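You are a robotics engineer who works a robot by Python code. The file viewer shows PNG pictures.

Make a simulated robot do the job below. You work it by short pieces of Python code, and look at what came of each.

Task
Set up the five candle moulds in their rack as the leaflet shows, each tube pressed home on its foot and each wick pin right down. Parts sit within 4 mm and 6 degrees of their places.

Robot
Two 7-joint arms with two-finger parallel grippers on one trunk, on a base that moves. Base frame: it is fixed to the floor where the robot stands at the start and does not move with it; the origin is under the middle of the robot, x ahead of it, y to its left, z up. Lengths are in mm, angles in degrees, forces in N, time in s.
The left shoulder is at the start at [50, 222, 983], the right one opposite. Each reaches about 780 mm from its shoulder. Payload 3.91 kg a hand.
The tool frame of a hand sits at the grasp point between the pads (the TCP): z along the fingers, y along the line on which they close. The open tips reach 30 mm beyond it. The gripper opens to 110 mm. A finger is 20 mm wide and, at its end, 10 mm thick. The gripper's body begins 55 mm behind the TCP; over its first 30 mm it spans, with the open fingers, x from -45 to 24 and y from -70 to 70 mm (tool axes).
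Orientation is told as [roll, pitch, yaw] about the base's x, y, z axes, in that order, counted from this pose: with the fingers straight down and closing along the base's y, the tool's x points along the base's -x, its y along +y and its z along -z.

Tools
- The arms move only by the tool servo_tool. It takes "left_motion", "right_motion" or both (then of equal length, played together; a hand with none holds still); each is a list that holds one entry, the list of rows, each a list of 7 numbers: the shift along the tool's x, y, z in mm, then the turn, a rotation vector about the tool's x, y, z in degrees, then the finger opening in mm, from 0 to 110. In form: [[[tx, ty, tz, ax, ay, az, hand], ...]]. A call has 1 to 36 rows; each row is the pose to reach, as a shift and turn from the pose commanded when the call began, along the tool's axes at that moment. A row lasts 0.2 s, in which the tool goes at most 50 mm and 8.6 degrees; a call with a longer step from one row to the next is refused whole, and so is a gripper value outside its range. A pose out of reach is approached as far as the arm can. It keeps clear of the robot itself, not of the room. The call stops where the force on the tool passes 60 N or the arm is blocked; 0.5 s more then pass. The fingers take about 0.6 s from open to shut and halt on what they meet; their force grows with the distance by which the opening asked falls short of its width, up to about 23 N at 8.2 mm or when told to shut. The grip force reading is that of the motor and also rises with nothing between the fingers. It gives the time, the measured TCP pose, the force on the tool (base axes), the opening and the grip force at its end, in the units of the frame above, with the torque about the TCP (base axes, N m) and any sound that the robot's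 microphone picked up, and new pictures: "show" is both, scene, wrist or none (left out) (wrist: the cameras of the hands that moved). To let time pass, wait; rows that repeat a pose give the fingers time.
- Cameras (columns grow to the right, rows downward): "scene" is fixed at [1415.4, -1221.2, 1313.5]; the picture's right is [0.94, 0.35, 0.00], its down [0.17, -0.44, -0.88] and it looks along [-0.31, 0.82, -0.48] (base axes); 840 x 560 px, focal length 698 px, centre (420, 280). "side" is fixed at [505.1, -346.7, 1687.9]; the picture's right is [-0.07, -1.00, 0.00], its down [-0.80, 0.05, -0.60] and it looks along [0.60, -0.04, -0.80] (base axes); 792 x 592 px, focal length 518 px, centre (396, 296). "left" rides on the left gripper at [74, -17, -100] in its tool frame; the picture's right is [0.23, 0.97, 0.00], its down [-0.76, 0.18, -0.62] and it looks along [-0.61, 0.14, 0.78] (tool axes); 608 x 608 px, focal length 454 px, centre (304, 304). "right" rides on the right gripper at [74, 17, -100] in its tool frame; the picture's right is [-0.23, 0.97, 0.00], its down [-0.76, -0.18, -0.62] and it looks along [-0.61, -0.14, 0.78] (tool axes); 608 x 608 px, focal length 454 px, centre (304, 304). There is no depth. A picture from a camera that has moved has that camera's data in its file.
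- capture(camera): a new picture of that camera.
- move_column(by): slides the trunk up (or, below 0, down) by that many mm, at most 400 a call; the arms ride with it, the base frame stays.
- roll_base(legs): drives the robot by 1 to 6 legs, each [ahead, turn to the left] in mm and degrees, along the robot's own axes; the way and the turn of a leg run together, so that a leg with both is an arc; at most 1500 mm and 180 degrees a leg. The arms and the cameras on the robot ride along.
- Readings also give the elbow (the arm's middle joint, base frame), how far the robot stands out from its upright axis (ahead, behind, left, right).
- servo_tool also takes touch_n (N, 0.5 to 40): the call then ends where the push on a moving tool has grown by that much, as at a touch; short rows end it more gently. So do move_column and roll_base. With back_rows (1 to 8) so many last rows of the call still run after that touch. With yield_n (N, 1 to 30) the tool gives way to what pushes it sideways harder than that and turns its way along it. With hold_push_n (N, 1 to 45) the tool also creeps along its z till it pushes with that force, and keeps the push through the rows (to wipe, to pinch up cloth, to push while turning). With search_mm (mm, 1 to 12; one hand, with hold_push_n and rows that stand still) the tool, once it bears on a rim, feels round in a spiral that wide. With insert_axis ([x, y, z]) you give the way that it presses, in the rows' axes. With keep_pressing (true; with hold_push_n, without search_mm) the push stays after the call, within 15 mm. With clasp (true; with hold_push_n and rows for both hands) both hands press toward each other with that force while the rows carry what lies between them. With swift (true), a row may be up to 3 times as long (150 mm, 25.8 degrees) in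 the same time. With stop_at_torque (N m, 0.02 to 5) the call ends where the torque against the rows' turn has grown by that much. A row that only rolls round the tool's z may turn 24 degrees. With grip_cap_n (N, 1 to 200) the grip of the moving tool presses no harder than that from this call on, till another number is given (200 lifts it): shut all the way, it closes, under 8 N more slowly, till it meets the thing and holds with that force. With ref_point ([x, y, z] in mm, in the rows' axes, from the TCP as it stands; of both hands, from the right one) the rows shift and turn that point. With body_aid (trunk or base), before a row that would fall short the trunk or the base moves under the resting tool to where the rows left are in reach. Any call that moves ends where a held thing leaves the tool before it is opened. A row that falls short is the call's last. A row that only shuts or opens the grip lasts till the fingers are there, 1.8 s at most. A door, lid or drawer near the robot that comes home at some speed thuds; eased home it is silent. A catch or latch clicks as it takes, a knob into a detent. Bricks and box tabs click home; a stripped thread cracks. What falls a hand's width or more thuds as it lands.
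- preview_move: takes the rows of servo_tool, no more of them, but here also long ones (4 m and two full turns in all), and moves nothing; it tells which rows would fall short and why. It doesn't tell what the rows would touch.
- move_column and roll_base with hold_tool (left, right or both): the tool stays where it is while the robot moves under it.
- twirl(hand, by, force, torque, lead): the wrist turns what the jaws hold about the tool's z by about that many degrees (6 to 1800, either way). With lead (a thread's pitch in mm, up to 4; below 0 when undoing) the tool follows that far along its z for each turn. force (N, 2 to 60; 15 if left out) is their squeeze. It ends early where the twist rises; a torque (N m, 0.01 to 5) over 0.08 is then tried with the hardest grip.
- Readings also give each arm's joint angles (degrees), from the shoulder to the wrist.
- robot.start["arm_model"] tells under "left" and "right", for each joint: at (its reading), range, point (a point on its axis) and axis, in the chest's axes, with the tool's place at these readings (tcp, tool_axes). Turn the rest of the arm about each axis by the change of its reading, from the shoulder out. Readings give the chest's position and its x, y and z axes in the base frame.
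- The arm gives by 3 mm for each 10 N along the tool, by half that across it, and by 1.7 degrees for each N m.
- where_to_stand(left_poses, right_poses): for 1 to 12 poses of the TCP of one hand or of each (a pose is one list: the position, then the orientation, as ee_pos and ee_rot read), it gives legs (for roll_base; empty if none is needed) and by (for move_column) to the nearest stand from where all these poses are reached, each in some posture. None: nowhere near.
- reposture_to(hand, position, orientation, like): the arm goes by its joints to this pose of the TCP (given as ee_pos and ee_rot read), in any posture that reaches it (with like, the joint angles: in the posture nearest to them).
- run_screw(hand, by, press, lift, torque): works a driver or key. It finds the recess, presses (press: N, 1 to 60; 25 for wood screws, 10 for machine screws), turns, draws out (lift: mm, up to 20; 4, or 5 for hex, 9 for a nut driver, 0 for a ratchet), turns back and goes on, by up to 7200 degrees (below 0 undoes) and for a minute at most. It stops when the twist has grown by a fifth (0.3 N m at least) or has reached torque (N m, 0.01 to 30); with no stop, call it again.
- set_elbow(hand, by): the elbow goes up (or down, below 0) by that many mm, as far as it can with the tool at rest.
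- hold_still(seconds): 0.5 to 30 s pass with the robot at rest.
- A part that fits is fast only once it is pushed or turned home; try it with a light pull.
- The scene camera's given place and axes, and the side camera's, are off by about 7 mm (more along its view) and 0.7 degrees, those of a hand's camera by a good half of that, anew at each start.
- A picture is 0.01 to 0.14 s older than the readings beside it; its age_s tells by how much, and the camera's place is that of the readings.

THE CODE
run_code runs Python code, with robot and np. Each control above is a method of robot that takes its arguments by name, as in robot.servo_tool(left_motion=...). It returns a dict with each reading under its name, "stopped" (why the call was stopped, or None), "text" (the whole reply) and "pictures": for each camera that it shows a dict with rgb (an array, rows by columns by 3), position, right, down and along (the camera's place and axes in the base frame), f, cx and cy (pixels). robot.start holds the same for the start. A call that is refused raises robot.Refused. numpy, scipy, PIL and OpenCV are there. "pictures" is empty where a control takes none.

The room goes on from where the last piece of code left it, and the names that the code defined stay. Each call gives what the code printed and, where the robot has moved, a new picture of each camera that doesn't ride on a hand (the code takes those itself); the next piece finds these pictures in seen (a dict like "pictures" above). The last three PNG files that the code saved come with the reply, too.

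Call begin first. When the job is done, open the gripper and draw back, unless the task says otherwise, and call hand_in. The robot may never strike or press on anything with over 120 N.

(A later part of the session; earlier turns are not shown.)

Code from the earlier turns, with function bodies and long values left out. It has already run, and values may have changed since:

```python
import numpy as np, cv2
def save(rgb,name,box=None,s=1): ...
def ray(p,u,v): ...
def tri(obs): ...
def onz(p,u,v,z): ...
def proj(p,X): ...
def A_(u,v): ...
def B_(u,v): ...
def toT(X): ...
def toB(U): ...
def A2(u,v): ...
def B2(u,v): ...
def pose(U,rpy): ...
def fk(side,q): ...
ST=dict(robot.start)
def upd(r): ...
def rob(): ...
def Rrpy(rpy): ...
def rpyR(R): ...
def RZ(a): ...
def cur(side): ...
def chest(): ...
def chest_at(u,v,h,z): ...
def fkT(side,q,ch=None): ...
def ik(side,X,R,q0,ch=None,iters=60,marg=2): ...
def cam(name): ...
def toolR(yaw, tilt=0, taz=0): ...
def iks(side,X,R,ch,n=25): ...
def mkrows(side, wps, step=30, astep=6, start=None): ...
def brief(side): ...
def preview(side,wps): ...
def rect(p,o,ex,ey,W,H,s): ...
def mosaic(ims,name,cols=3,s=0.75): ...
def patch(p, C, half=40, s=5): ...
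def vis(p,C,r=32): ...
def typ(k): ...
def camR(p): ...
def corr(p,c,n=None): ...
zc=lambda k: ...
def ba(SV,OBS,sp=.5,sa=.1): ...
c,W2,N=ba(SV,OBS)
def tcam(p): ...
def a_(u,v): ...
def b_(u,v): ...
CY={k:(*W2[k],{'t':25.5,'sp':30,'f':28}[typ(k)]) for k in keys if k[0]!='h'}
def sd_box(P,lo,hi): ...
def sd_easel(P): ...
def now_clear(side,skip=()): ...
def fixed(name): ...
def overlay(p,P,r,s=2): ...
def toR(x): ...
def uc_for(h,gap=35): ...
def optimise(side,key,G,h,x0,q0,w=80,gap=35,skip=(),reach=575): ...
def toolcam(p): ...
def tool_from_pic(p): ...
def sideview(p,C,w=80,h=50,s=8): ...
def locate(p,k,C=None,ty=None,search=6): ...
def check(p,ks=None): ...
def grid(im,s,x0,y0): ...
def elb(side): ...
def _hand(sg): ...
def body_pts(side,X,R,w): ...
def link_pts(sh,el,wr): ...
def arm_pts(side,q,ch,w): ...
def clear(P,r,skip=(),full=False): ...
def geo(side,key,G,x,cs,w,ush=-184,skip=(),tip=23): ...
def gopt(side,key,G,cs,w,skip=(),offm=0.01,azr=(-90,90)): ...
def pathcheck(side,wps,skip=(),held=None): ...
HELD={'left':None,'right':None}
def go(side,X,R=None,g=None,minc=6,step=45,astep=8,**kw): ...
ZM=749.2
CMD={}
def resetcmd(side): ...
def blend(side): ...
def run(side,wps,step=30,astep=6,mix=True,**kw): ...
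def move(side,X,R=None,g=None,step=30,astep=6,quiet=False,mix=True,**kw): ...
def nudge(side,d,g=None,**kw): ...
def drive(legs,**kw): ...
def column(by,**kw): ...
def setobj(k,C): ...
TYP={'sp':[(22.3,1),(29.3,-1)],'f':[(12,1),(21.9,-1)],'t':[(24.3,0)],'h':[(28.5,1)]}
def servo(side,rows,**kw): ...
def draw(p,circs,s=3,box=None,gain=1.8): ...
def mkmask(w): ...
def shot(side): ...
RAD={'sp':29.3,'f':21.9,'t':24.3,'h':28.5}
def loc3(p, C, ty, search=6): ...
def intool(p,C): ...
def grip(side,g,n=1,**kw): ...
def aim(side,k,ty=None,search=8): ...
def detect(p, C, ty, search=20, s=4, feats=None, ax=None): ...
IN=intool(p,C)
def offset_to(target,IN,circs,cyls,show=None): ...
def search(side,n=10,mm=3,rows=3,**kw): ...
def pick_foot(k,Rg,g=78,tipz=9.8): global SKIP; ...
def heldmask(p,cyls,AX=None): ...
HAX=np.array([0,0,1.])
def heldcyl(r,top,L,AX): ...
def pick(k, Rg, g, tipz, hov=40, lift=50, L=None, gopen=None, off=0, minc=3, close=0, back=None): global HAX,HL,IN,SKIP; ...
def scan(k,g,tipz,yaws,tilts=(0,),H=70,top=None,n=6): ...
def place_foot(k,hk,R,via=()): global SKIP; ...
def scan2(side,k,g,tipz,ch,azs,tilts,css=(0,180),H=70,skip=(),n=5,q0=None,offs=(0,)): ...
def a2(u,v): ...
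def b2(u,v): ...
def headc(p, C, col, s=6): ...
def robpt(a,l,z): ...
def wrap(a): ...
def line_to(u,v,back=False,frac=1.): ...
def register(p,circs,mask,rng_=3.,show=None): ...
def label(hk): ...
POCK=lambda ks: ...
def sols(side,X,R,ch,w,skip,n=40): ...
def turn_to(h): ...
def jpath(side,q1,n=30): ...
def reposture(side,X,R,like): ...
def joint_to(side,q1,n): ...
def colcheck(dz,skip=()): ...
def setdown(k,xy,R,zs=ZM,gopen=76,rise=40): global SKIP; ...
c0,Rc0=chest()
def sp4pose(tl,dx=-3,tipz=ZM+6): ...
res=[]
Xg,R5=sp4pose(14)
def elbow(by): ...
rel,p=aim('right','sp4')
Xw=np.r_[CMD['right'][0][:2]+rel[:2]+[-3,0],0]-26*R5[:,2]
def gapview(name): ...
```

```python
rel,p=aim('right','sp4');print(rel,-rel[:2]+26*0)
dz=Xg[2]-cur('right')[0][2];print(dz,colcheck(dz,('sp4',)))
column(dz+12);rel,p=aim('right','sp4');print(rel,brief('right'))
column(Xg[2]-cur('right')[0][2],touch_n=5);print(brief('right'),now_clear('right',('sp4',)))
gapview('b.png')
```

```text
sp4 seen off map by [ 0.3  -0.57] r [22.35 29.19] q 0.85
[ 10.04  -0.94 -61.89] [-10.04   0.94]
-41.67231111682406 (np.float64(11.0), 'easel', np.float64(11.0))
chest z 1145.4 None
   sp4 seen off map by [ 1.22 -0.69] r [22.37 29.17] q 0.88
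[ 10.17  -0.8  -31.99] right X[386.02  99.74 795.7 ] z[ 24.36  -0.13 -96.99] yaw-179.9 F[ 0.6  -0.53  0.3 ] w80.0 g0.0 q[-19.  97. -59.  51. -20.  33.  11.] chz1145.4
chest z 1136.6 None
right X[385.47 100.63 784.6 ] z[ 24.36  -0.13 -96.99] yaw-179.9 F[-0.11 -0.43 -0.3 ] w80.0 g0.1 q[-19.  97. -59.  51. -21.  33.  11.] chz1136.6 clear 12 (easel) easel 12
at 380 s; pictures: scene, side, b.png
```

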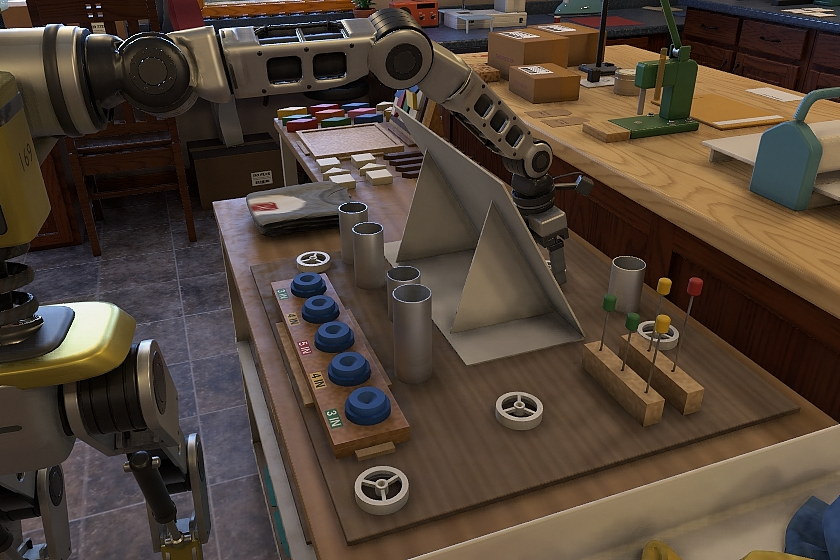

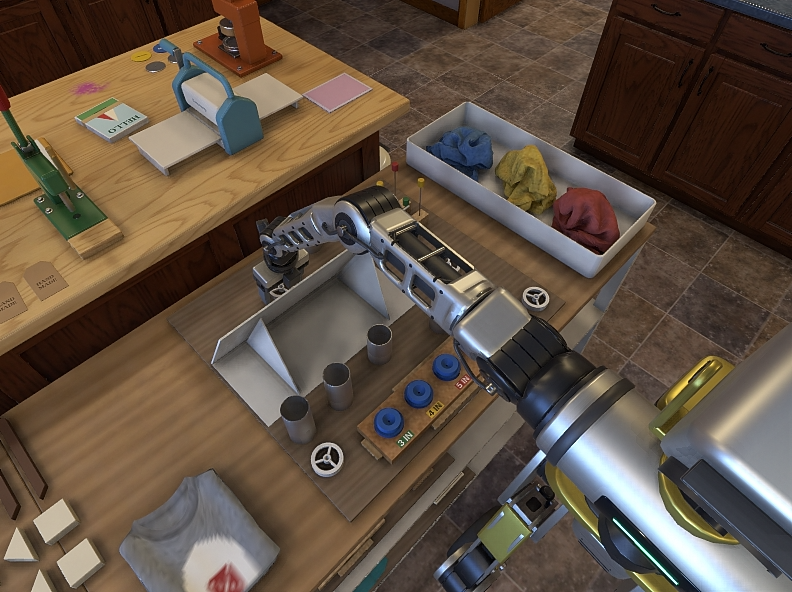

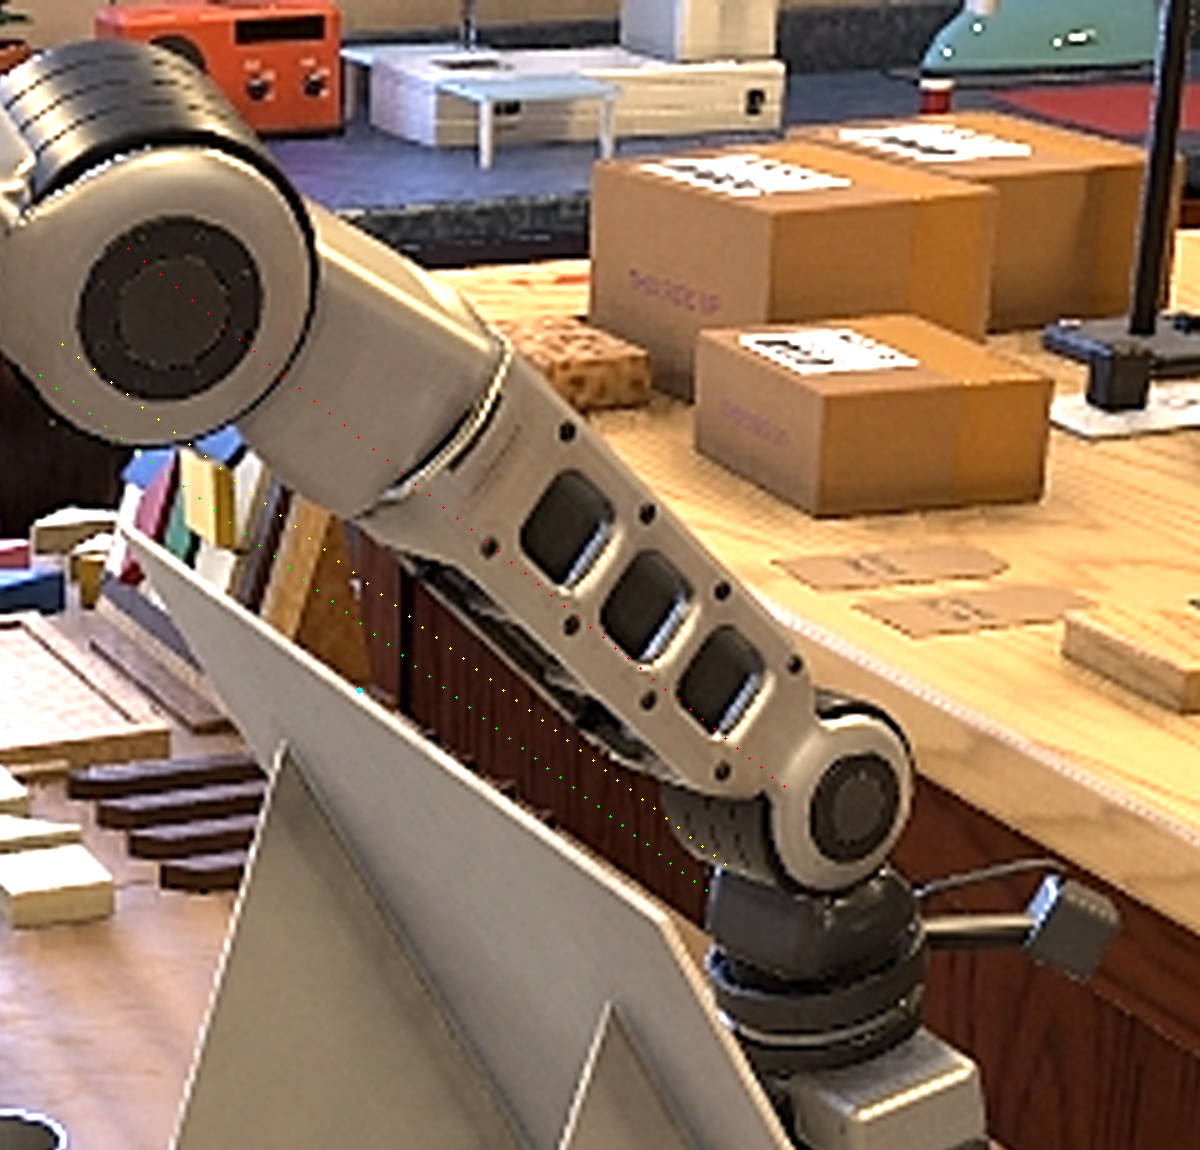

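```python
def measure_held(ty,C0,L):
    global IN,HAX,HL
    p=shot('right');Xp,Rp=tool_from_pic(p);o=loc3(p,Xp+C0,ty);save(p['rgb'],'a.png',s=1.3)
    HL=L;HAX=Rp.T@np.array([0,0,-1.]);IN=intool(p,o[0]);print('in tool',IN,'q',round(o[1],2),'expected',Rp.T@C0)
    HELD['right']=heldcyl({'f':28,'sp':30,'t':25.5}[ty],IN,HL,HAX);return p
Xg_=cur('right')[0];grip('right',0)
column(90);del CY['sp4']
measure_held('sp',np.array([10.1,0,W2['sp4'][2]-Xg_[2]]),14.5)
go('right',CMD['right'][0]+[-10,0,110],R5,step=20);print(now_clear('right'))
go('right',(340,60,1100),R5,step=30);print(now_clear('right'))
```

```text
grip: width 57.2 force 23.0
chest z 1222.0 None
in tool [ 4.58 -0.52 22.32] q 0.65 expected [ 4.75  0.01 22.7 ]
right X[373.95  99.05 984.4 ] z[ 24.19  -0.09 -97.03] yaw-179.8 F[-0.64  0.03  0.1 ] w57.2 g22.9 q[-10. 117. -74.  66.  -8.  36.   5.] chz1222.0
clear 112 (easel) easel 112
right X[ 340.91   61.12 1099.1 ] z[ 24.19  -0.09 -97.03] yaw-179.8 F[ 0.13  0.15 -0.9 ] w57.2 g23.1 q[  1. 135. -85.  78.  -6.  44.  -1.] chz1222.0
clear 150 (easel) easel 150
at 386 s; pictures: scene, side, a.png
```

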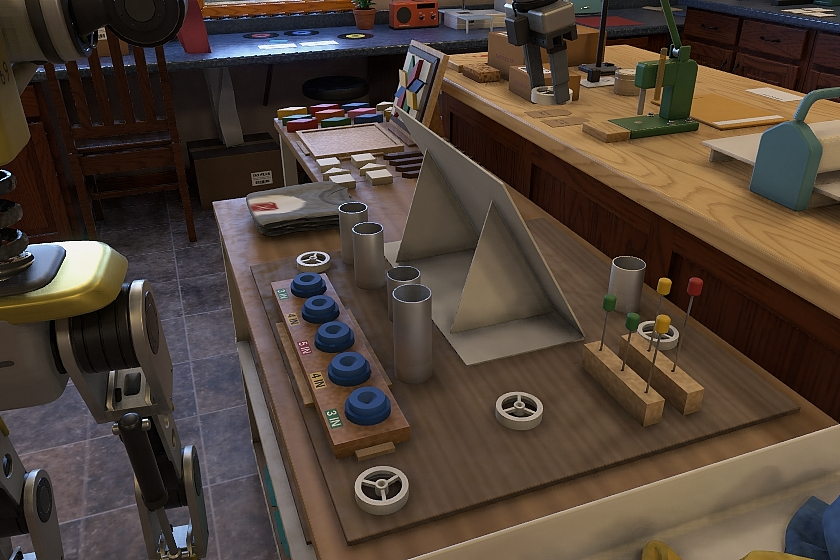

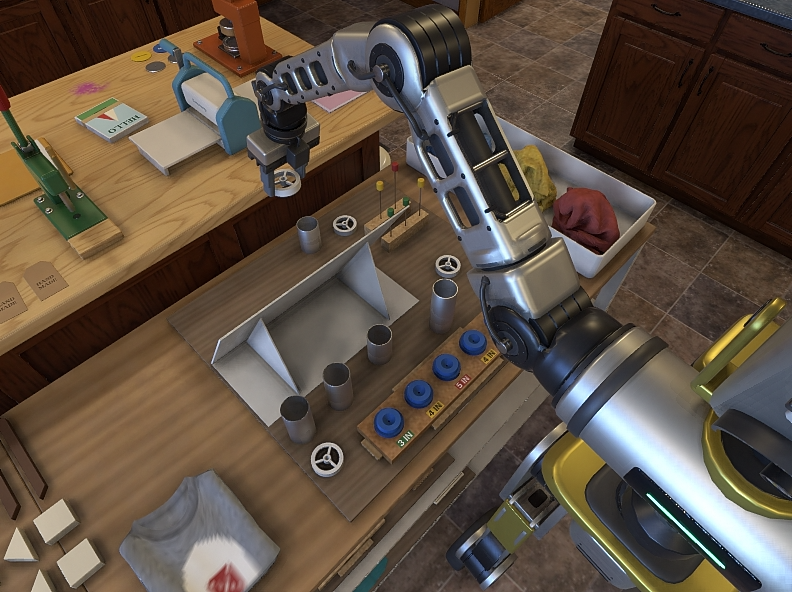

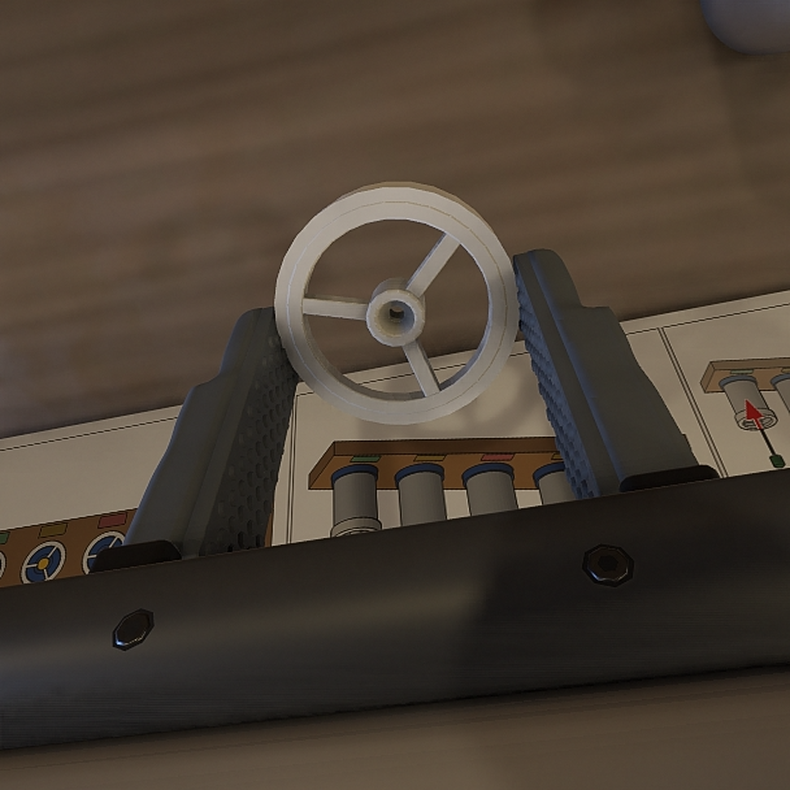

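```python
go('right',(280,30,1110),RZ(60)@R5,step=30)
turn_to(88.5);drive([(-360,0)]);print(brief('right'),now_clear('right'))
turn_to(62);b=rob();drive([((-410-b[0])/np.cos(np.radians(b[2])),0)]);turn_to(77)
print(brief('right'),now_clear('right'),elb('right'))
```

```text
right X[ 280.36   30.39 1111.8 ] z[ 12.16  21.5  -96.9 ] yaw-120.3 F[-0.15 -0.93 -0.7 ] w57.2 g23.0 q[ 31. 143. -91.  86. -22.  54. -57.] chz1222.1
robot [-407.75   72.19   88.5 ] centre to edge 295 None
robot [-417.14 -289.88   88.7 ] centre to edge 304 None
right X[ 272.63 -262.35 1109.8 ] z[ 10.    22.77 -96.86] yaw-114.1 F[-0.39 -0.59 -0.2 ] w57.2 g23.5 q[ 32. 143. -91.  86. -22.  54. -57.] chz1223.0 clear 156 (easel) easel 156
robot [-419.06 -284.19   62.5 ] centre to edge 306 None
robot [-407.08 -268.49   62.6 ] centre to edge 294 None
robot [-406.08 -274.16   77.1 ] centre to edge 293 None
right X[ 272.43 -381.89 1110.1 ] z[ 14.09  20.29 -96.9 ] yaw-125.6 F[-0.68 -0.47  0.4 ] w57.2 g23.4 q[ 32. 143. -91.  86. -22.  54. -57.] chz1222.0 clear 201 (cloths) easel 262 [ -20.55 -430.08 1416.7 ]
at 396 s; pictures: scene, side
```

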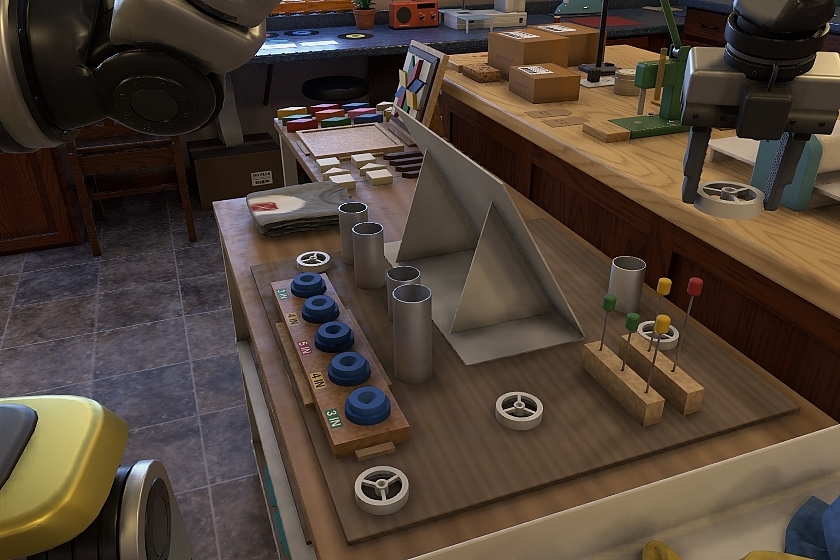

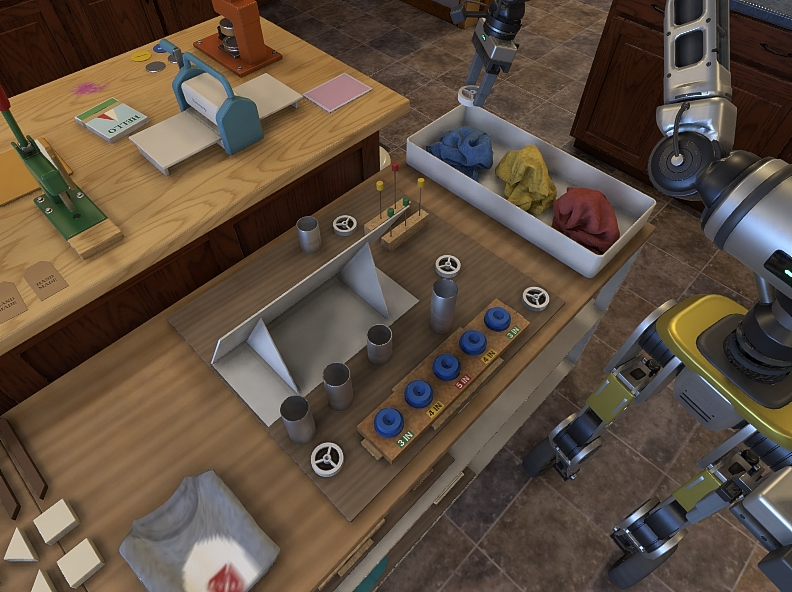

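```python
elbow(-120);resetcmd('right')
Rs=RZ(45)@R5
go('right',(110,-290,950),Rs)
setdown('sp4',(75,-290),Rs)
p=shot('right');o=loc3(p,W2['sp4'],'sp');print(o);setobj('sp4',np.r_[o[0][:2],763.7])
c0,Rc0=chest()
for z in(1000,1080):
    ch=(np.r_[c0[:2],z],Rc0);print('trunk',z)
    scan2('right','t4',68,ZM+48,ch,range(20,71,10),(25,32,39,46),css=(180,),n=3,H=60)
for z in(960,1040):
    ch=(np.r_[c0[:2],z],Rc0);print('trunk',z)
    scan2('right','sp3',72,ZM+6,ch,range(-20,31,10),(18,25,32),css=(180,),n=3,skip=('t4',),offs=(0,-16),H=50)
```

```text
elbow [ -25.65 -514.64 1294.6 ] None [ 72. 140. -80.  86. -68.  77. -32.] clear 202 (cloths) easel 263
right X[ 109.38 -292.53  949.8 ] z[ 17.17  17.05 -97.03] yaw-135.2 F[-0.52  0.32 -0.1 ] w57.2 g23.4 q[ 11. 136. -93. 132. -41.  -4. -19.] chz1222.5
right X[  68.15 -297.11  809.6 ] z[ 16.87  16.87 -97.11] yaw-135.0 F[ 0.23 -0.2   0.7 ] w57.2 g23.3 q[ -4. 104. -88. 122. -30. -29. -29.] chz1222.5
right X[  68.9  -296.71  788.8 ] z[ 16.99  16.99 -97.07] yaw-135.0 F[ 1.02 -0.5  -0.6 ] w57.2 g23.0 q[ -4. 100. -88. 118. -29. -30. -30.] chz1222.5
  !! stopped in row 7 (right hand): the force on the tool changed by as much as was asked; the commanded pose now l {}
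right X[  68.85 -293.74  783.  ] z[ 16.99  16.99 -97.07] yaw-135.0 F[ 0.08 -0.21  0.2 ] w57.2 g23.0 q[ -4.  99. -88. 118. -29. -30. -31.] chz1222.4
top at [  75.42 -286.43  762.43]
grip: width 76.1 force 0.0
right X[  67.79 -296.    823.9 ] z[ 16.99  16.99 -97.07] yaw-135.0 F[-0.61 -0.39 -0.3 ] w76.1 g0.1 q[ -4. 107. -88. 124. -31. -29. -28.] chz1222.5
(array([  73.4 , -288.44,  763.59]), np.float64(0.8125))
trunk 1000
t4 49.2 easel az 40 tilt 39 cs 180 off 0 [ 58.  84. -59.  48. -92.  48.  -0.]
t4 46.9 y1 az 50 tilt 39 cs 180 off 0 [ 58.  82. -57.  40. -81.  51. -21.]
t4 43.8 g1 az 40 tilt 46 cs 180 off 0 [ 57.  89. -67.  56. -88.  35.   6.]
trunk 1080
t4 50.3 easel az 40 tilt 39 cs 180 off 0 [ 50.  79. -65.  41. -81.  36.  -5.]
t4 46.9 y1 az 50 tilt 39 cs 180 off 0 [ 51.  77. -63.  32. -66.  41. -30.]
t4 43.8 g1 az 40 tilt 46 cs 180 off 0 [ 48.  84. -72.  50. -78.  23.   0.]
trunk 960
sp3 16.8 blk2 az -10 tilt 25 cs 180 off -16 [  62.   79.  -50.   42. -122.   78.   49.]
sp3 15.6 y1 az 0 tilt 18 cs 180 off -16 [  69.   74.  -44.   29. -124.   81.   29.]
sp3 14.8 y1 az 0 tilt 25 cs 180 off -16 [  59.   83.  -53.   47. -113.   73.   42.]
trunk 1040
sp3 16.8 blk2 az -10 tilt 25 cs 180 off -16 [  56.   76.  -61.   37. -111.   65.   52.]
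sp3 15.6 y1 az 0 tilt 18 cs 180 off -16 [  62.   71.  -57.   24. -107.   68.   29.]
sp3 14.8 y1 az 0 tilt 25 cs 180 off -16 [  54.   81.  -64.   43. -104.   60.   44.]
at 407 s; pictures: scene, side
```

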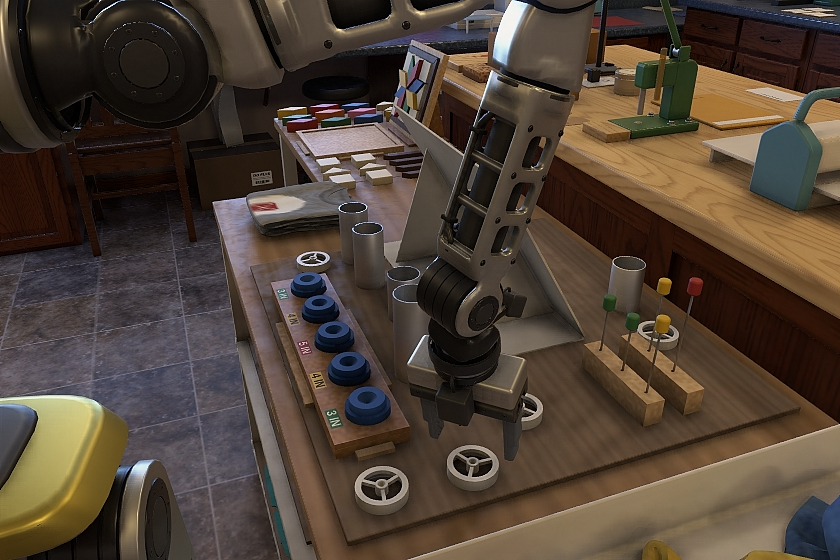

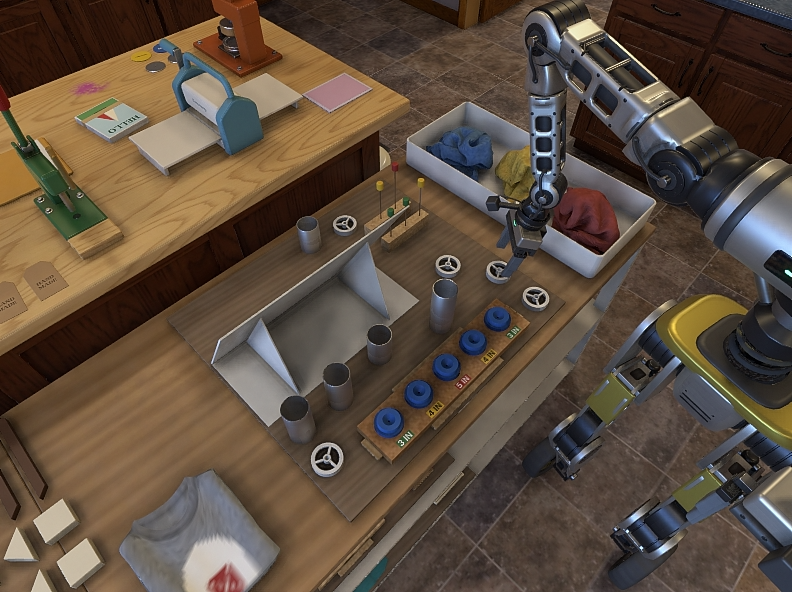

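```python
go('right',(150,-300,1000),RZ(30)@R5,g=80)
go('right',(280,-290,1100),toolR(-150,10,30));print(elb('right'))
column(-130)
Rt=toolR(220,37,40)
go('right',(400,-170,1000),Rt,step=30);print(elb('right'),now_clear('right'))
go('right',(438,-50,930),Rt,step=25);print(elb('right'),now_clear('right'))
p=shot('right');check(p);save(p['rgb'],'a.png',s=1.2)
print(pathcheck('right',[(np.r_[W2['t4'][:2],799]-26*Rt[:,2],Rt,70)],('t4',)))
```

```text
right X[ 150.8  -301.19 1001.7 ] z[ 21.27  12.23 -96.94] yaw-150.1 F[ 0.53 -0.46 -0.9 ] w80.0 g0.1 q[ 14. 144. -90. 127. -34.   8. -10.] chz1222.4
right X[ 279.33 -293.32 1101.6 ] z[ 14.58   8.79 -98.54] yaw-150.1 F[ 0.76  0.26 -0.4 ] w80.0 g0.0 q[ 17. 140. -76.  91. -28.  48. -15.] chz1222.5
[   8.04 -376.63 1427.4 ]
chest z 1092.0 None
right X[ 400.12 -170.52  997.4 ] z[ 45.79  38.83 -79.97] yaw-139.7 F[ 0.67 -0.45  0.1 ] w80.0 g0.1 q[ 17. 124. -59.  72. -32.  33. -20.] chz1091.9
[  65.43 -362.04 1237.9 ] clear 82 (red) easel 131
right X[436.88 -49.88 928.6 ] z[ 45.86  38.75 -79.97] yaw-139.8 F[-0.38  0.47  0.3 ] w80.0 g0.0 q[-35. 110.  -9.  49. -38.  34. -12.] chz1091.9
[ 110.83 -262.75 1162.4 ] clear 62 (bench) easel 95
    t4 off [ 0.5  -0.75] r [24.55] 1.0
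((np.float64(43.6), 'easel', array([441.73, -44.97, 819.76])), np.float64(11.962270967298341))
at 415 s; pictures: scene, side, a.png
```

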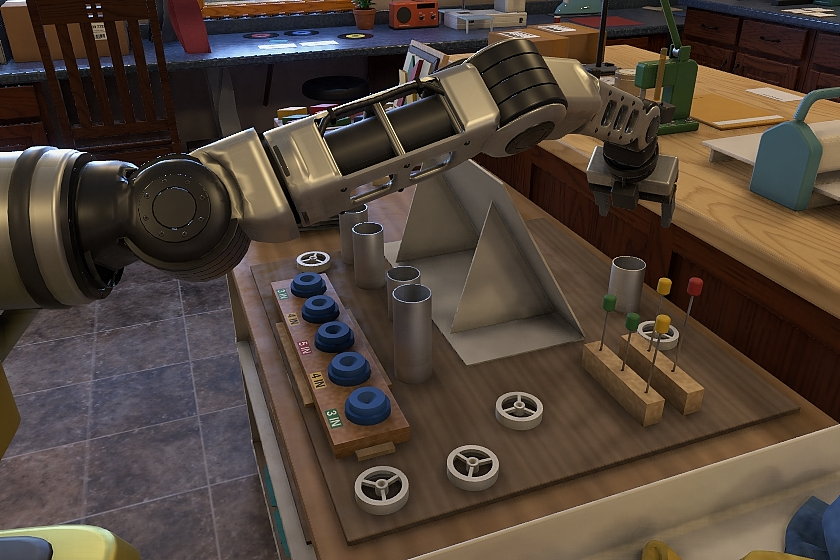

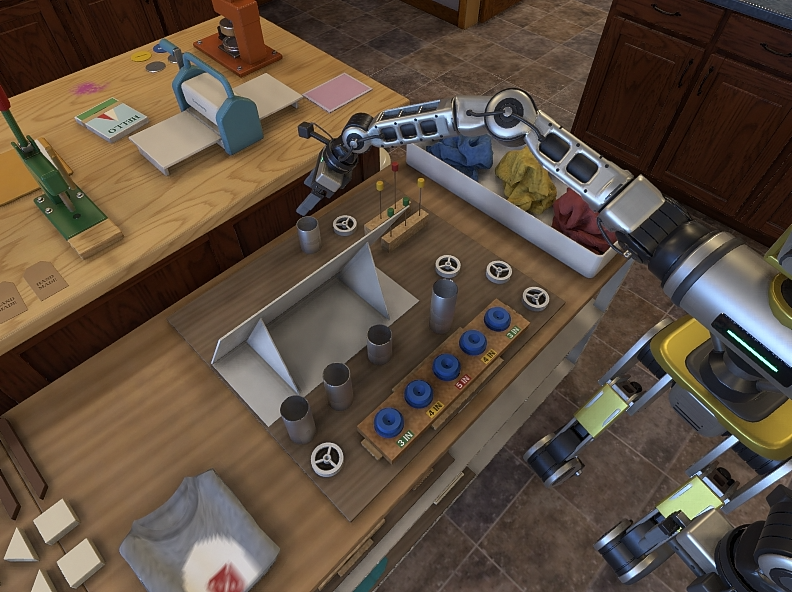

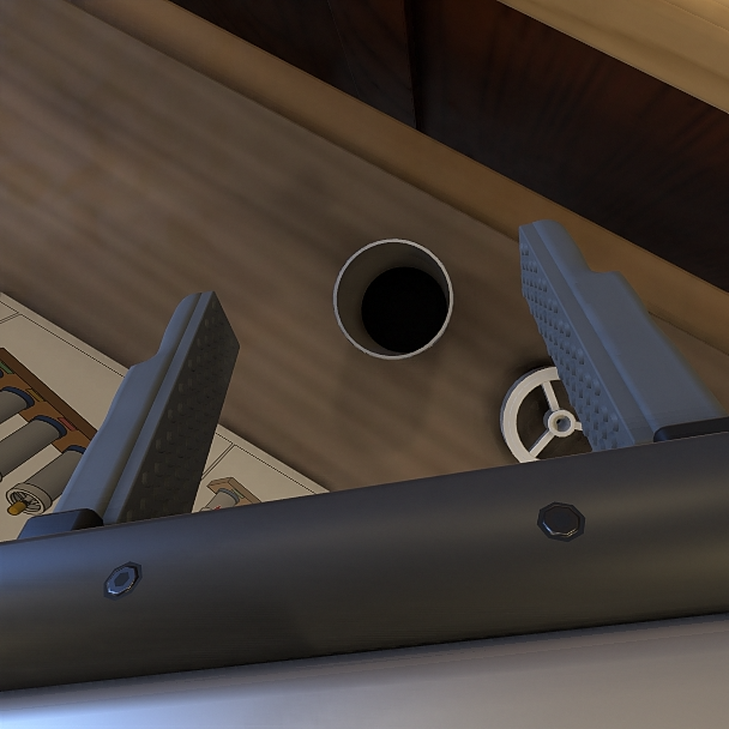

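```python
print(colcheck(-60));column(-60)
pick('t4',Rt,70,797,hov=18,lift=45,L=76.2,minc=20)
print(elb('right'),now_clear('right'));column(130)
```

```text
(np.float64(22.4), 't4', np.float64(63.7))
chest z 1032.6 None
right X[441.22 -45.57 866.7 ] z[ 46.31  38.22 -79.97] yaw-140.3 F[ 0.02 -0.28 -0.1 ] w80.0 g0.1 q[-41. 111.  -5.  46. -35.  35. -13.] chz1032.6
   t4 seen off map by [-0.35 -1.07] r [24.38] q 1.0
right X[441.92 -45.39 860.8 ] z[ 46.31  38.22 -79.97] yaw-140.3 F[-0.27  0.9   0.2 ] w70.0 g0.0 q[-43. 110.  -3.  46. -35.  34. -14.] chz1032.6
   t4 seen off map by [-0.01  0.1 ] r [24.61] q 1.0
right X[440.96 -46.01 820.7 ] z[ 46.15  38.63 -79.86] yaw-139.9 F[-0.08  0.21 -0.6 ] w70.0 g0.1 q[-55. 109.   5.  44. -31.  30. -18.] chz1032.6
grip: width 49.9 force 23.1
right X[441.81 -45.96 865.9 ] z[ 45.75  38.89 -79.97] yaw-139.8 F[-0.12 -0.29 -0.4 ] w49.9 g22.9 q[-41. 110.  -4.  46. -35.  35. -14.] chz1032.6
in tool [16.43 -0.4   4.08] q 0.74 expected [15.48  0.04  5.46]
[ 111.56 -252.86 1097.1 ] clear 59 (easel) easel 59
chest z 1161.4 None
at 425 s; pictures: scene, side, a.png
```

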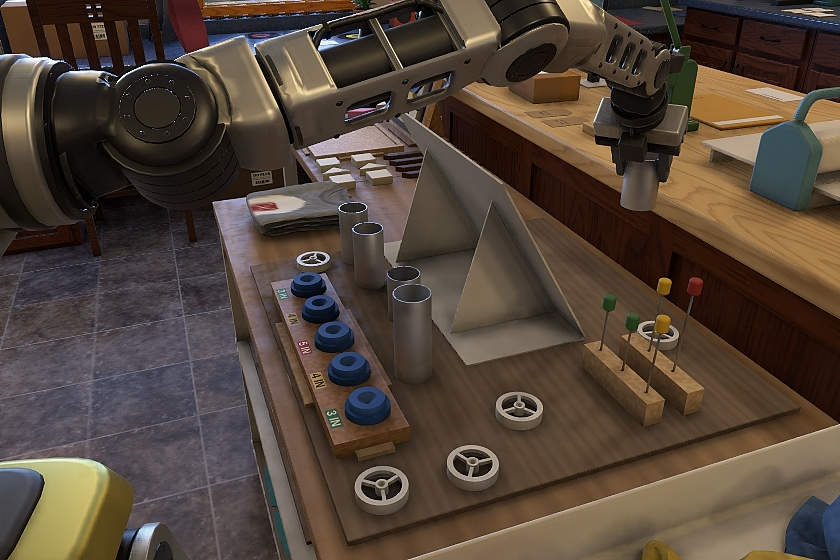

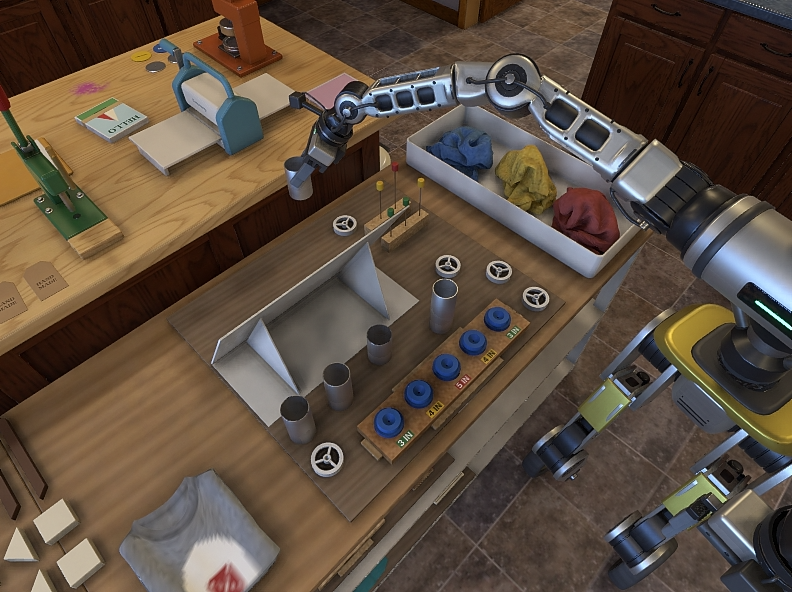

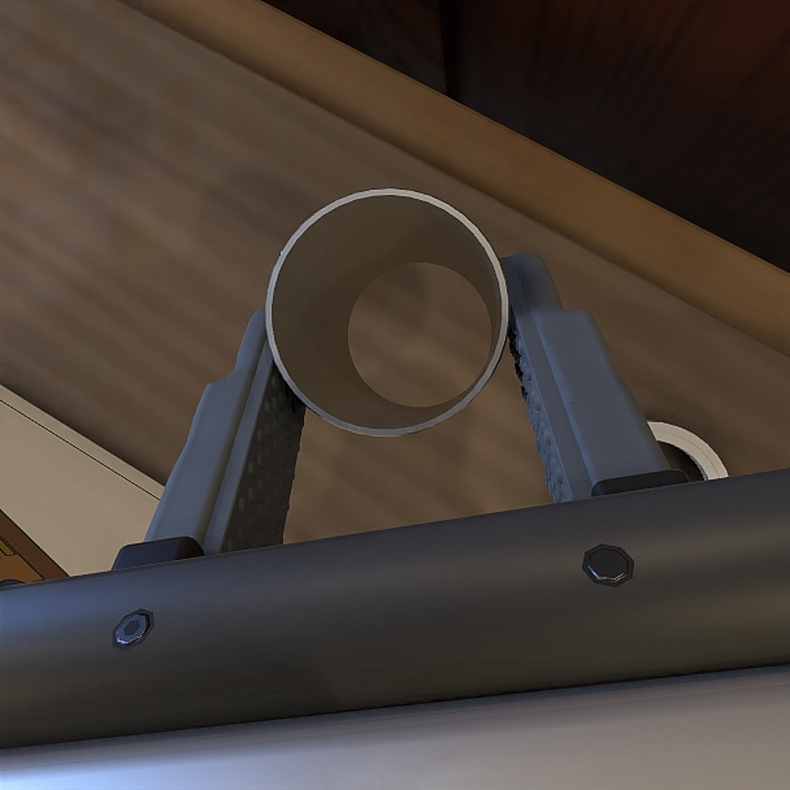

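```python
RAD['t']=24.5;TYP['t']=[(24.5,0)]
go('right',(400,-110,1040),Rt,step=30)
go('right',(230,-270,1020),RZ(-15)@Rt,step=35,minc=25);print(elb('right'))
setdown('t4',(195,-297),RZ(-15)@Rt,gopen=72,rise=60)
p=shot('right');o=loc3(p,W2['t4'],'t');print(o);setobj('t4',np.r_[o[0][:2],825.8]);save(p['rgb'],'a.png',s=1.2)
```

```text
right X[ 401.95 -110.53 1040.2 ] z[ 46.68  38.21 -79.76] yaw-140.2 F[ 0.29 -0.12 -0.6 ] w49.9 g23.2 q[  1. 120. -47.  70. -34.  29. -12.] chz1162.5
right X[ 227.79 -271.48 1021.1 ] z[ 54.38  25.13 -80.07] yaw-155.2 F[-1.32 -0.44 -1.1 ] w49.9 g22.6 q[  87.  147.  -86.  124. -107.   59.   35.] chz1155.4
[ -57.86 -540.9  1168.9 ]
Traceback (most recent call last):
  File "code84", line 5, in <module>
    setdown('t4',(195,-297),RZ(-15)@Rt,gopen=72,rise=60)
    ~~~~~~~^^^^^^^^^^^^^^^^^^^^^^^^^^^^^^^^^^^^^^^^^^^^^
  File "code69", line 5, in setdown
    go('right',X+[0,0,25],R,step=25);go('right',X+[0,0,5],R,step=6)
    ~~^^^^^^^^^^^^^^^^^^^^^^^^^^^^^^
  File "code33", line 23, in go
    if 'short' in t: raise RuntimeError(t)
                     ^^^^^^^^^^^^^^^^^^^^^
RuntimeError: right hand would fall short: row 1 (row 1: joint 2 at its end (1 is at the shoulder); short by 175.0 mm and 0.0 degrees; another posture of the arm reaches the last pose; with body_aid the robot looks for a place from which the rows are in reach)
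at 430 s; pictures: scene, side
```

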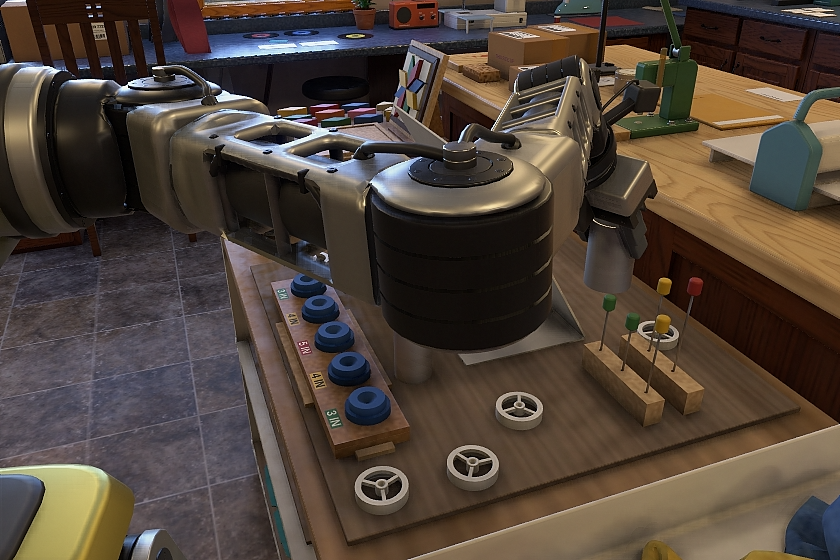

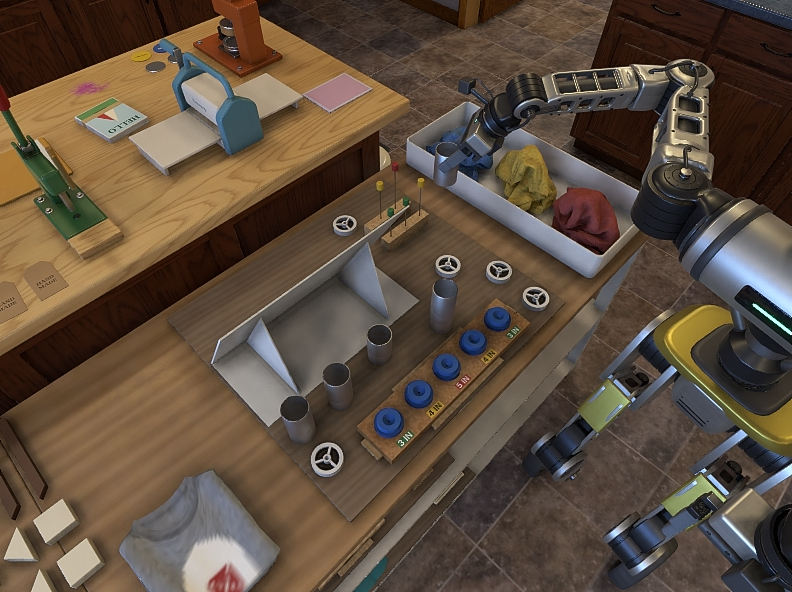

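```python
Rs=RZ(-60)@Rt
go('right',(200,-270,960),Rs,step=30,minc=20);print(elb('right'))
setdown('t4',(195,-297),Rs,gopen=72,rise=60)
p=shot('right');o=loc3(p,W2['t4'],'t');print(o);setobj('t4',np.r_[o[0][:2],825.8]);save(p['rgb'],'a.png',s=1.2)
```

```text
right X[ 199.93 -269.05  961.5 ] z[ 56.88 -20.89 -79.55] yaw160.0 F[-0.01 -0.92 -0.8 ] w49.9 g23.0 q[  92.  132. -102.  131. -135.   88.  100.] chz1161.7
[   6.67 -504.74 1154.2 ]
right X[ 180.5  -292.31  841.8 ] z[ 56.88 -20.89 -79.55] yaw160.0 F[ 0.41  0.31 -0.8 ] w49.9 g23.3 q[  90.  128. -129.  126. -154.   73.  119.] chz1161.2
right X[ 180.73 -292.65  822.2 ] z[ 56.42 -20.54 -79.97] yaw160.0 F[0.81 0.62 0.3 ] w49.9 g22.9 q[  86.  123. -132.  123. -155.   69.  125.] chz1163.9
  !! stopped in row 5 (right hand): the force on the tool changed by as much as was asked; the commanded pose now l {}
right X[ 178.95 -292.55  819.9 ] z[ 56.46 -20.44 -79.97] yaw160.1 F[-0.01  0.14  1.4 ] w49.9 g23.1 q[  82.  120. -130.  123. -155.   67.  129.] chz1162.7
top at [ 193.74 -297.48  826.5 ]
grip: width 72.0 force 0.0
right X[ 179.34 -293.02  880.7 ] z[ 56.36 -20.29 -80.07] yaw160.2 F[-0.01  0.14  0.5 ] w72.0 g0.1 q[  77.  128. -115.  130. -146.   72.  119.] chz1162.9
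(array([ 194.34, -296.05,  825.78]), np.float64(0.9861111111111112))
at 438 s; pictures: scene, side, a.png
```

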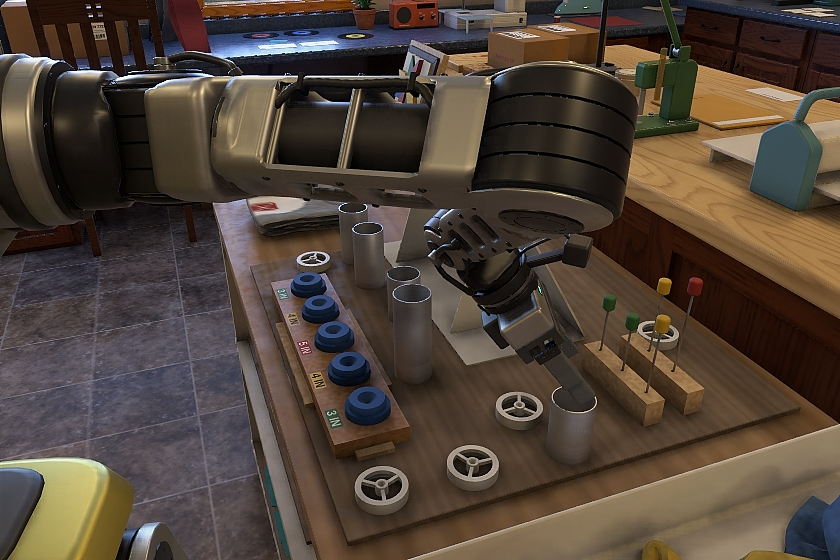

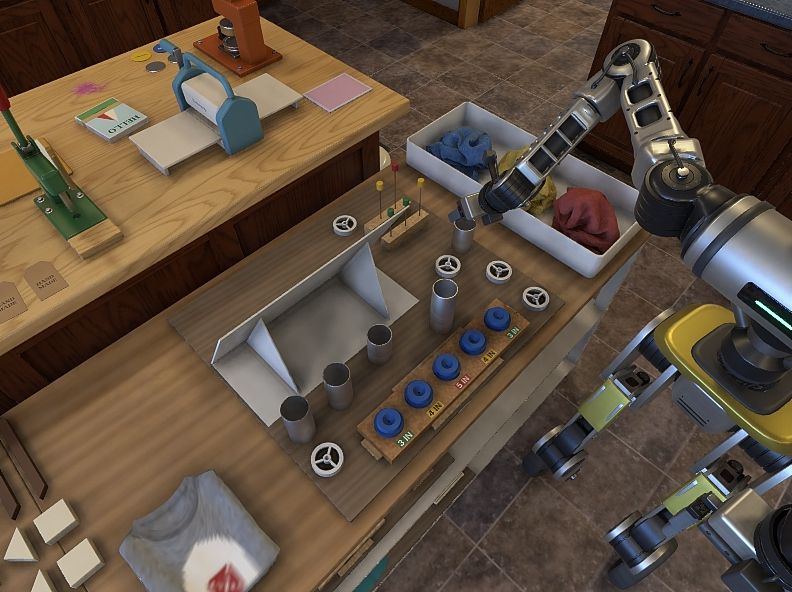

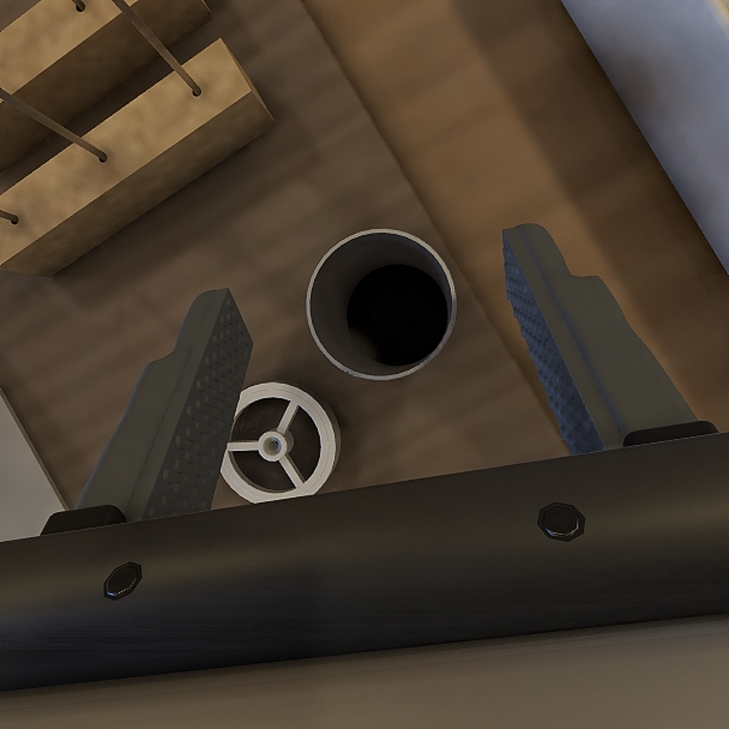

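```python
R3=toolR(175,22,-5)
go('right',(260,-280,1040),toolR(180,22,0),g=98,step=35);print(elb('right'))
go('right',(410,-150,1000),R3,step=30,minc=25);print(elb('right'),now_clear('right'))
print(colcheck(-100));column(-100)
X3=np.r_[W2['sp3'][:2],ZM+10.5]-26*R3[:,2]-14*R3[:,1];print(X3)
print(pathcheck('right',[(X3+[0,0,100],R3,98),(X3,R3,98)],('sp3',)))
```

```text
right X[ 258.19 -279.49 1041.5 ] z[ 37.62  -0.2  -92.65] yaw179.7 F[-0.26 -0.44  0.4 ] w98.0 g0.0 q[ 71. 135. -75. 109. -95.  74.  56.] chz1160.2
[  -1.47 -496.9  1230.1 ]
right X[ 411.86 -149.94 1000.4 ] z[ 37.3   -3.48 -92.72] yaw175.2 F[0.1  0.71 0.4 ] w98.0 g0.1 q[  65.   91.  -63.   56. -108.   78.   48.] chz1161.2
[ 111.74 -321.15 1161.6 ] clear 66 (red) easel 146
(np.float64(6.4), 'y1', np.float64(96.3))
chest z 1062.8 None
[ 433.81 -120.77  783.81]
((np.float64(11.7), 'y1', array([ 419.16, -139.93,  895.87])), np.float64(0.05681269184373825))
at 444 s; pictures: scene, side
```

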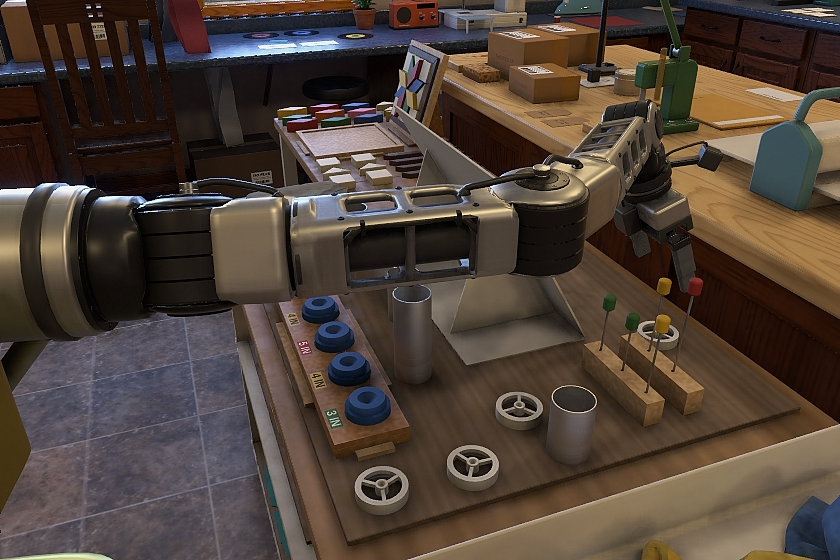

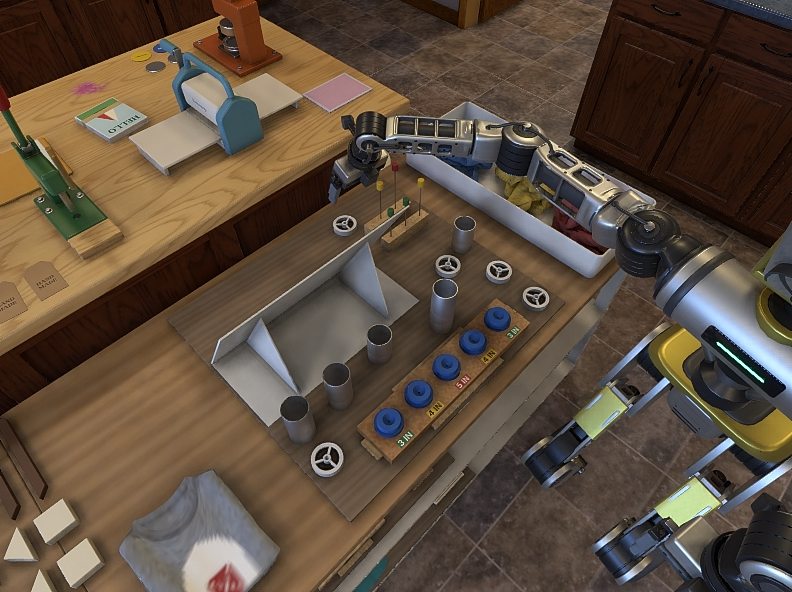

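```python
go('right',X3+[0,0,110],R3,step=15,minc=5);print(now_clear('right'),elb('right'))
print(colcheck(-40));assert colcheck(-40)[0]>10;column(-40)
rel,p=aim('right','sp3')
X3=np.r_[CMD['right'][0][:2]+rel[:2],ZM+10.5]-26*R3[:,2]-14*R3[:,1];SKIP={'sp3'}
go('right',X3+[0,0,25],R3,step=10,minc=10,mix=False);print(now_clear('right',('sp3',)),elb('right'))
rel,p=aim('right','sp3');save(p['rgb'],'b.png',s=1.2)
X3=np.r_[CMD['right'][0][:2]+rel[:2],ZM+10.5]-26*R3[:,2]-14*R3[:,1]
go('right',X3,R3,step=5,minc=10,mix=False);print(now_clear('right',('sp3',)),elb('right'))
X,R=CMD['right'][:2]
run('right',[(X,R,g) for g in(92,86,80,74,68,62,56,0,0)],mix=False);print(brief('right'));Xg_=cur('right')[0]
nudge('right',(0,0,6),step=3,quiet=True);nudge('right',(2,8,40),step=10);del CY['sp3'];SKIP=set()
measure_held('sp',np.r_[26*R3[:2,2],W2['sp3'][2]-Xg_[2]],14.5)
column(150)
```

```text
right X[ 433.34 -120.74  892.6 ] z[ 37.12  -3.62 -92.78] yaw174.7 F[-0.01  0.14  0.5 ] w98.0 g0.1 q[  72.   79.  -60.   39. -116.   78.   42.] chz1062.7
clear 30 (y1) easel 67 [ 118.24 -265.69 1049.2 ]
(np.float64(19.9), 'y1', np.float64(55.1))
chest z 1022.5 None
   sp3 seen off map by [ 0.22 -1.4 ] r [22.25 29.38] q 0.96
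right X[ 434.73 -122.64  808.9 ] z[ 37.15  -3.29 -92.78] yaw175.2 F[-0.07 -0.08  0.8 ] w98.0 g0.1 q[  65.   79.  -64.   38. -109.   71.   43.] chz1022.5
clear 16 (y1) easel 50 [ 115.81 -264.21 1000.5 ]
   sp3 seen off map by [ 0.46 -0.02] r [22.47 29.44] q 0.79
right X[ 434.14 -121.19  784.1 ] z[ 37.15  -3.29 -92.78] yaw175.2 F[0.27 0.16 0.3 ] w98.0 g0.0 q[  61.   78.  -64.   37. -107.   67.   44.] chz1022.5
clear 19 (y1) easel 42 [ 116.88 -262.09  994.3 ]
right X[ 434.22 -121.25  783.9 ] z[ 37.15  -3.29 -92.78] yaw175.2 F[-0.08  0.07  0.8 ] w57.1 g22.4 q[  61.   78.  -64.   37. -107.   67.   44.] chz1022.5
right X[ 436.55 -113.31  829.  ] z[ 37.15  -3.29 -92.78] yaw175.2 F[ 0.42  0.03 -0.5 ] w57.1 g22.1 q[  70.   77.  -62.   36. -113.   74.   41.] chz1022.5
in tool [ 1.8  -0.5  22.86] q 0.71 expected [ 1.52 -0.02 22.35]
chest z 1169.7 None
at 456 s; pictures: scene, side, b.png, a.png
```

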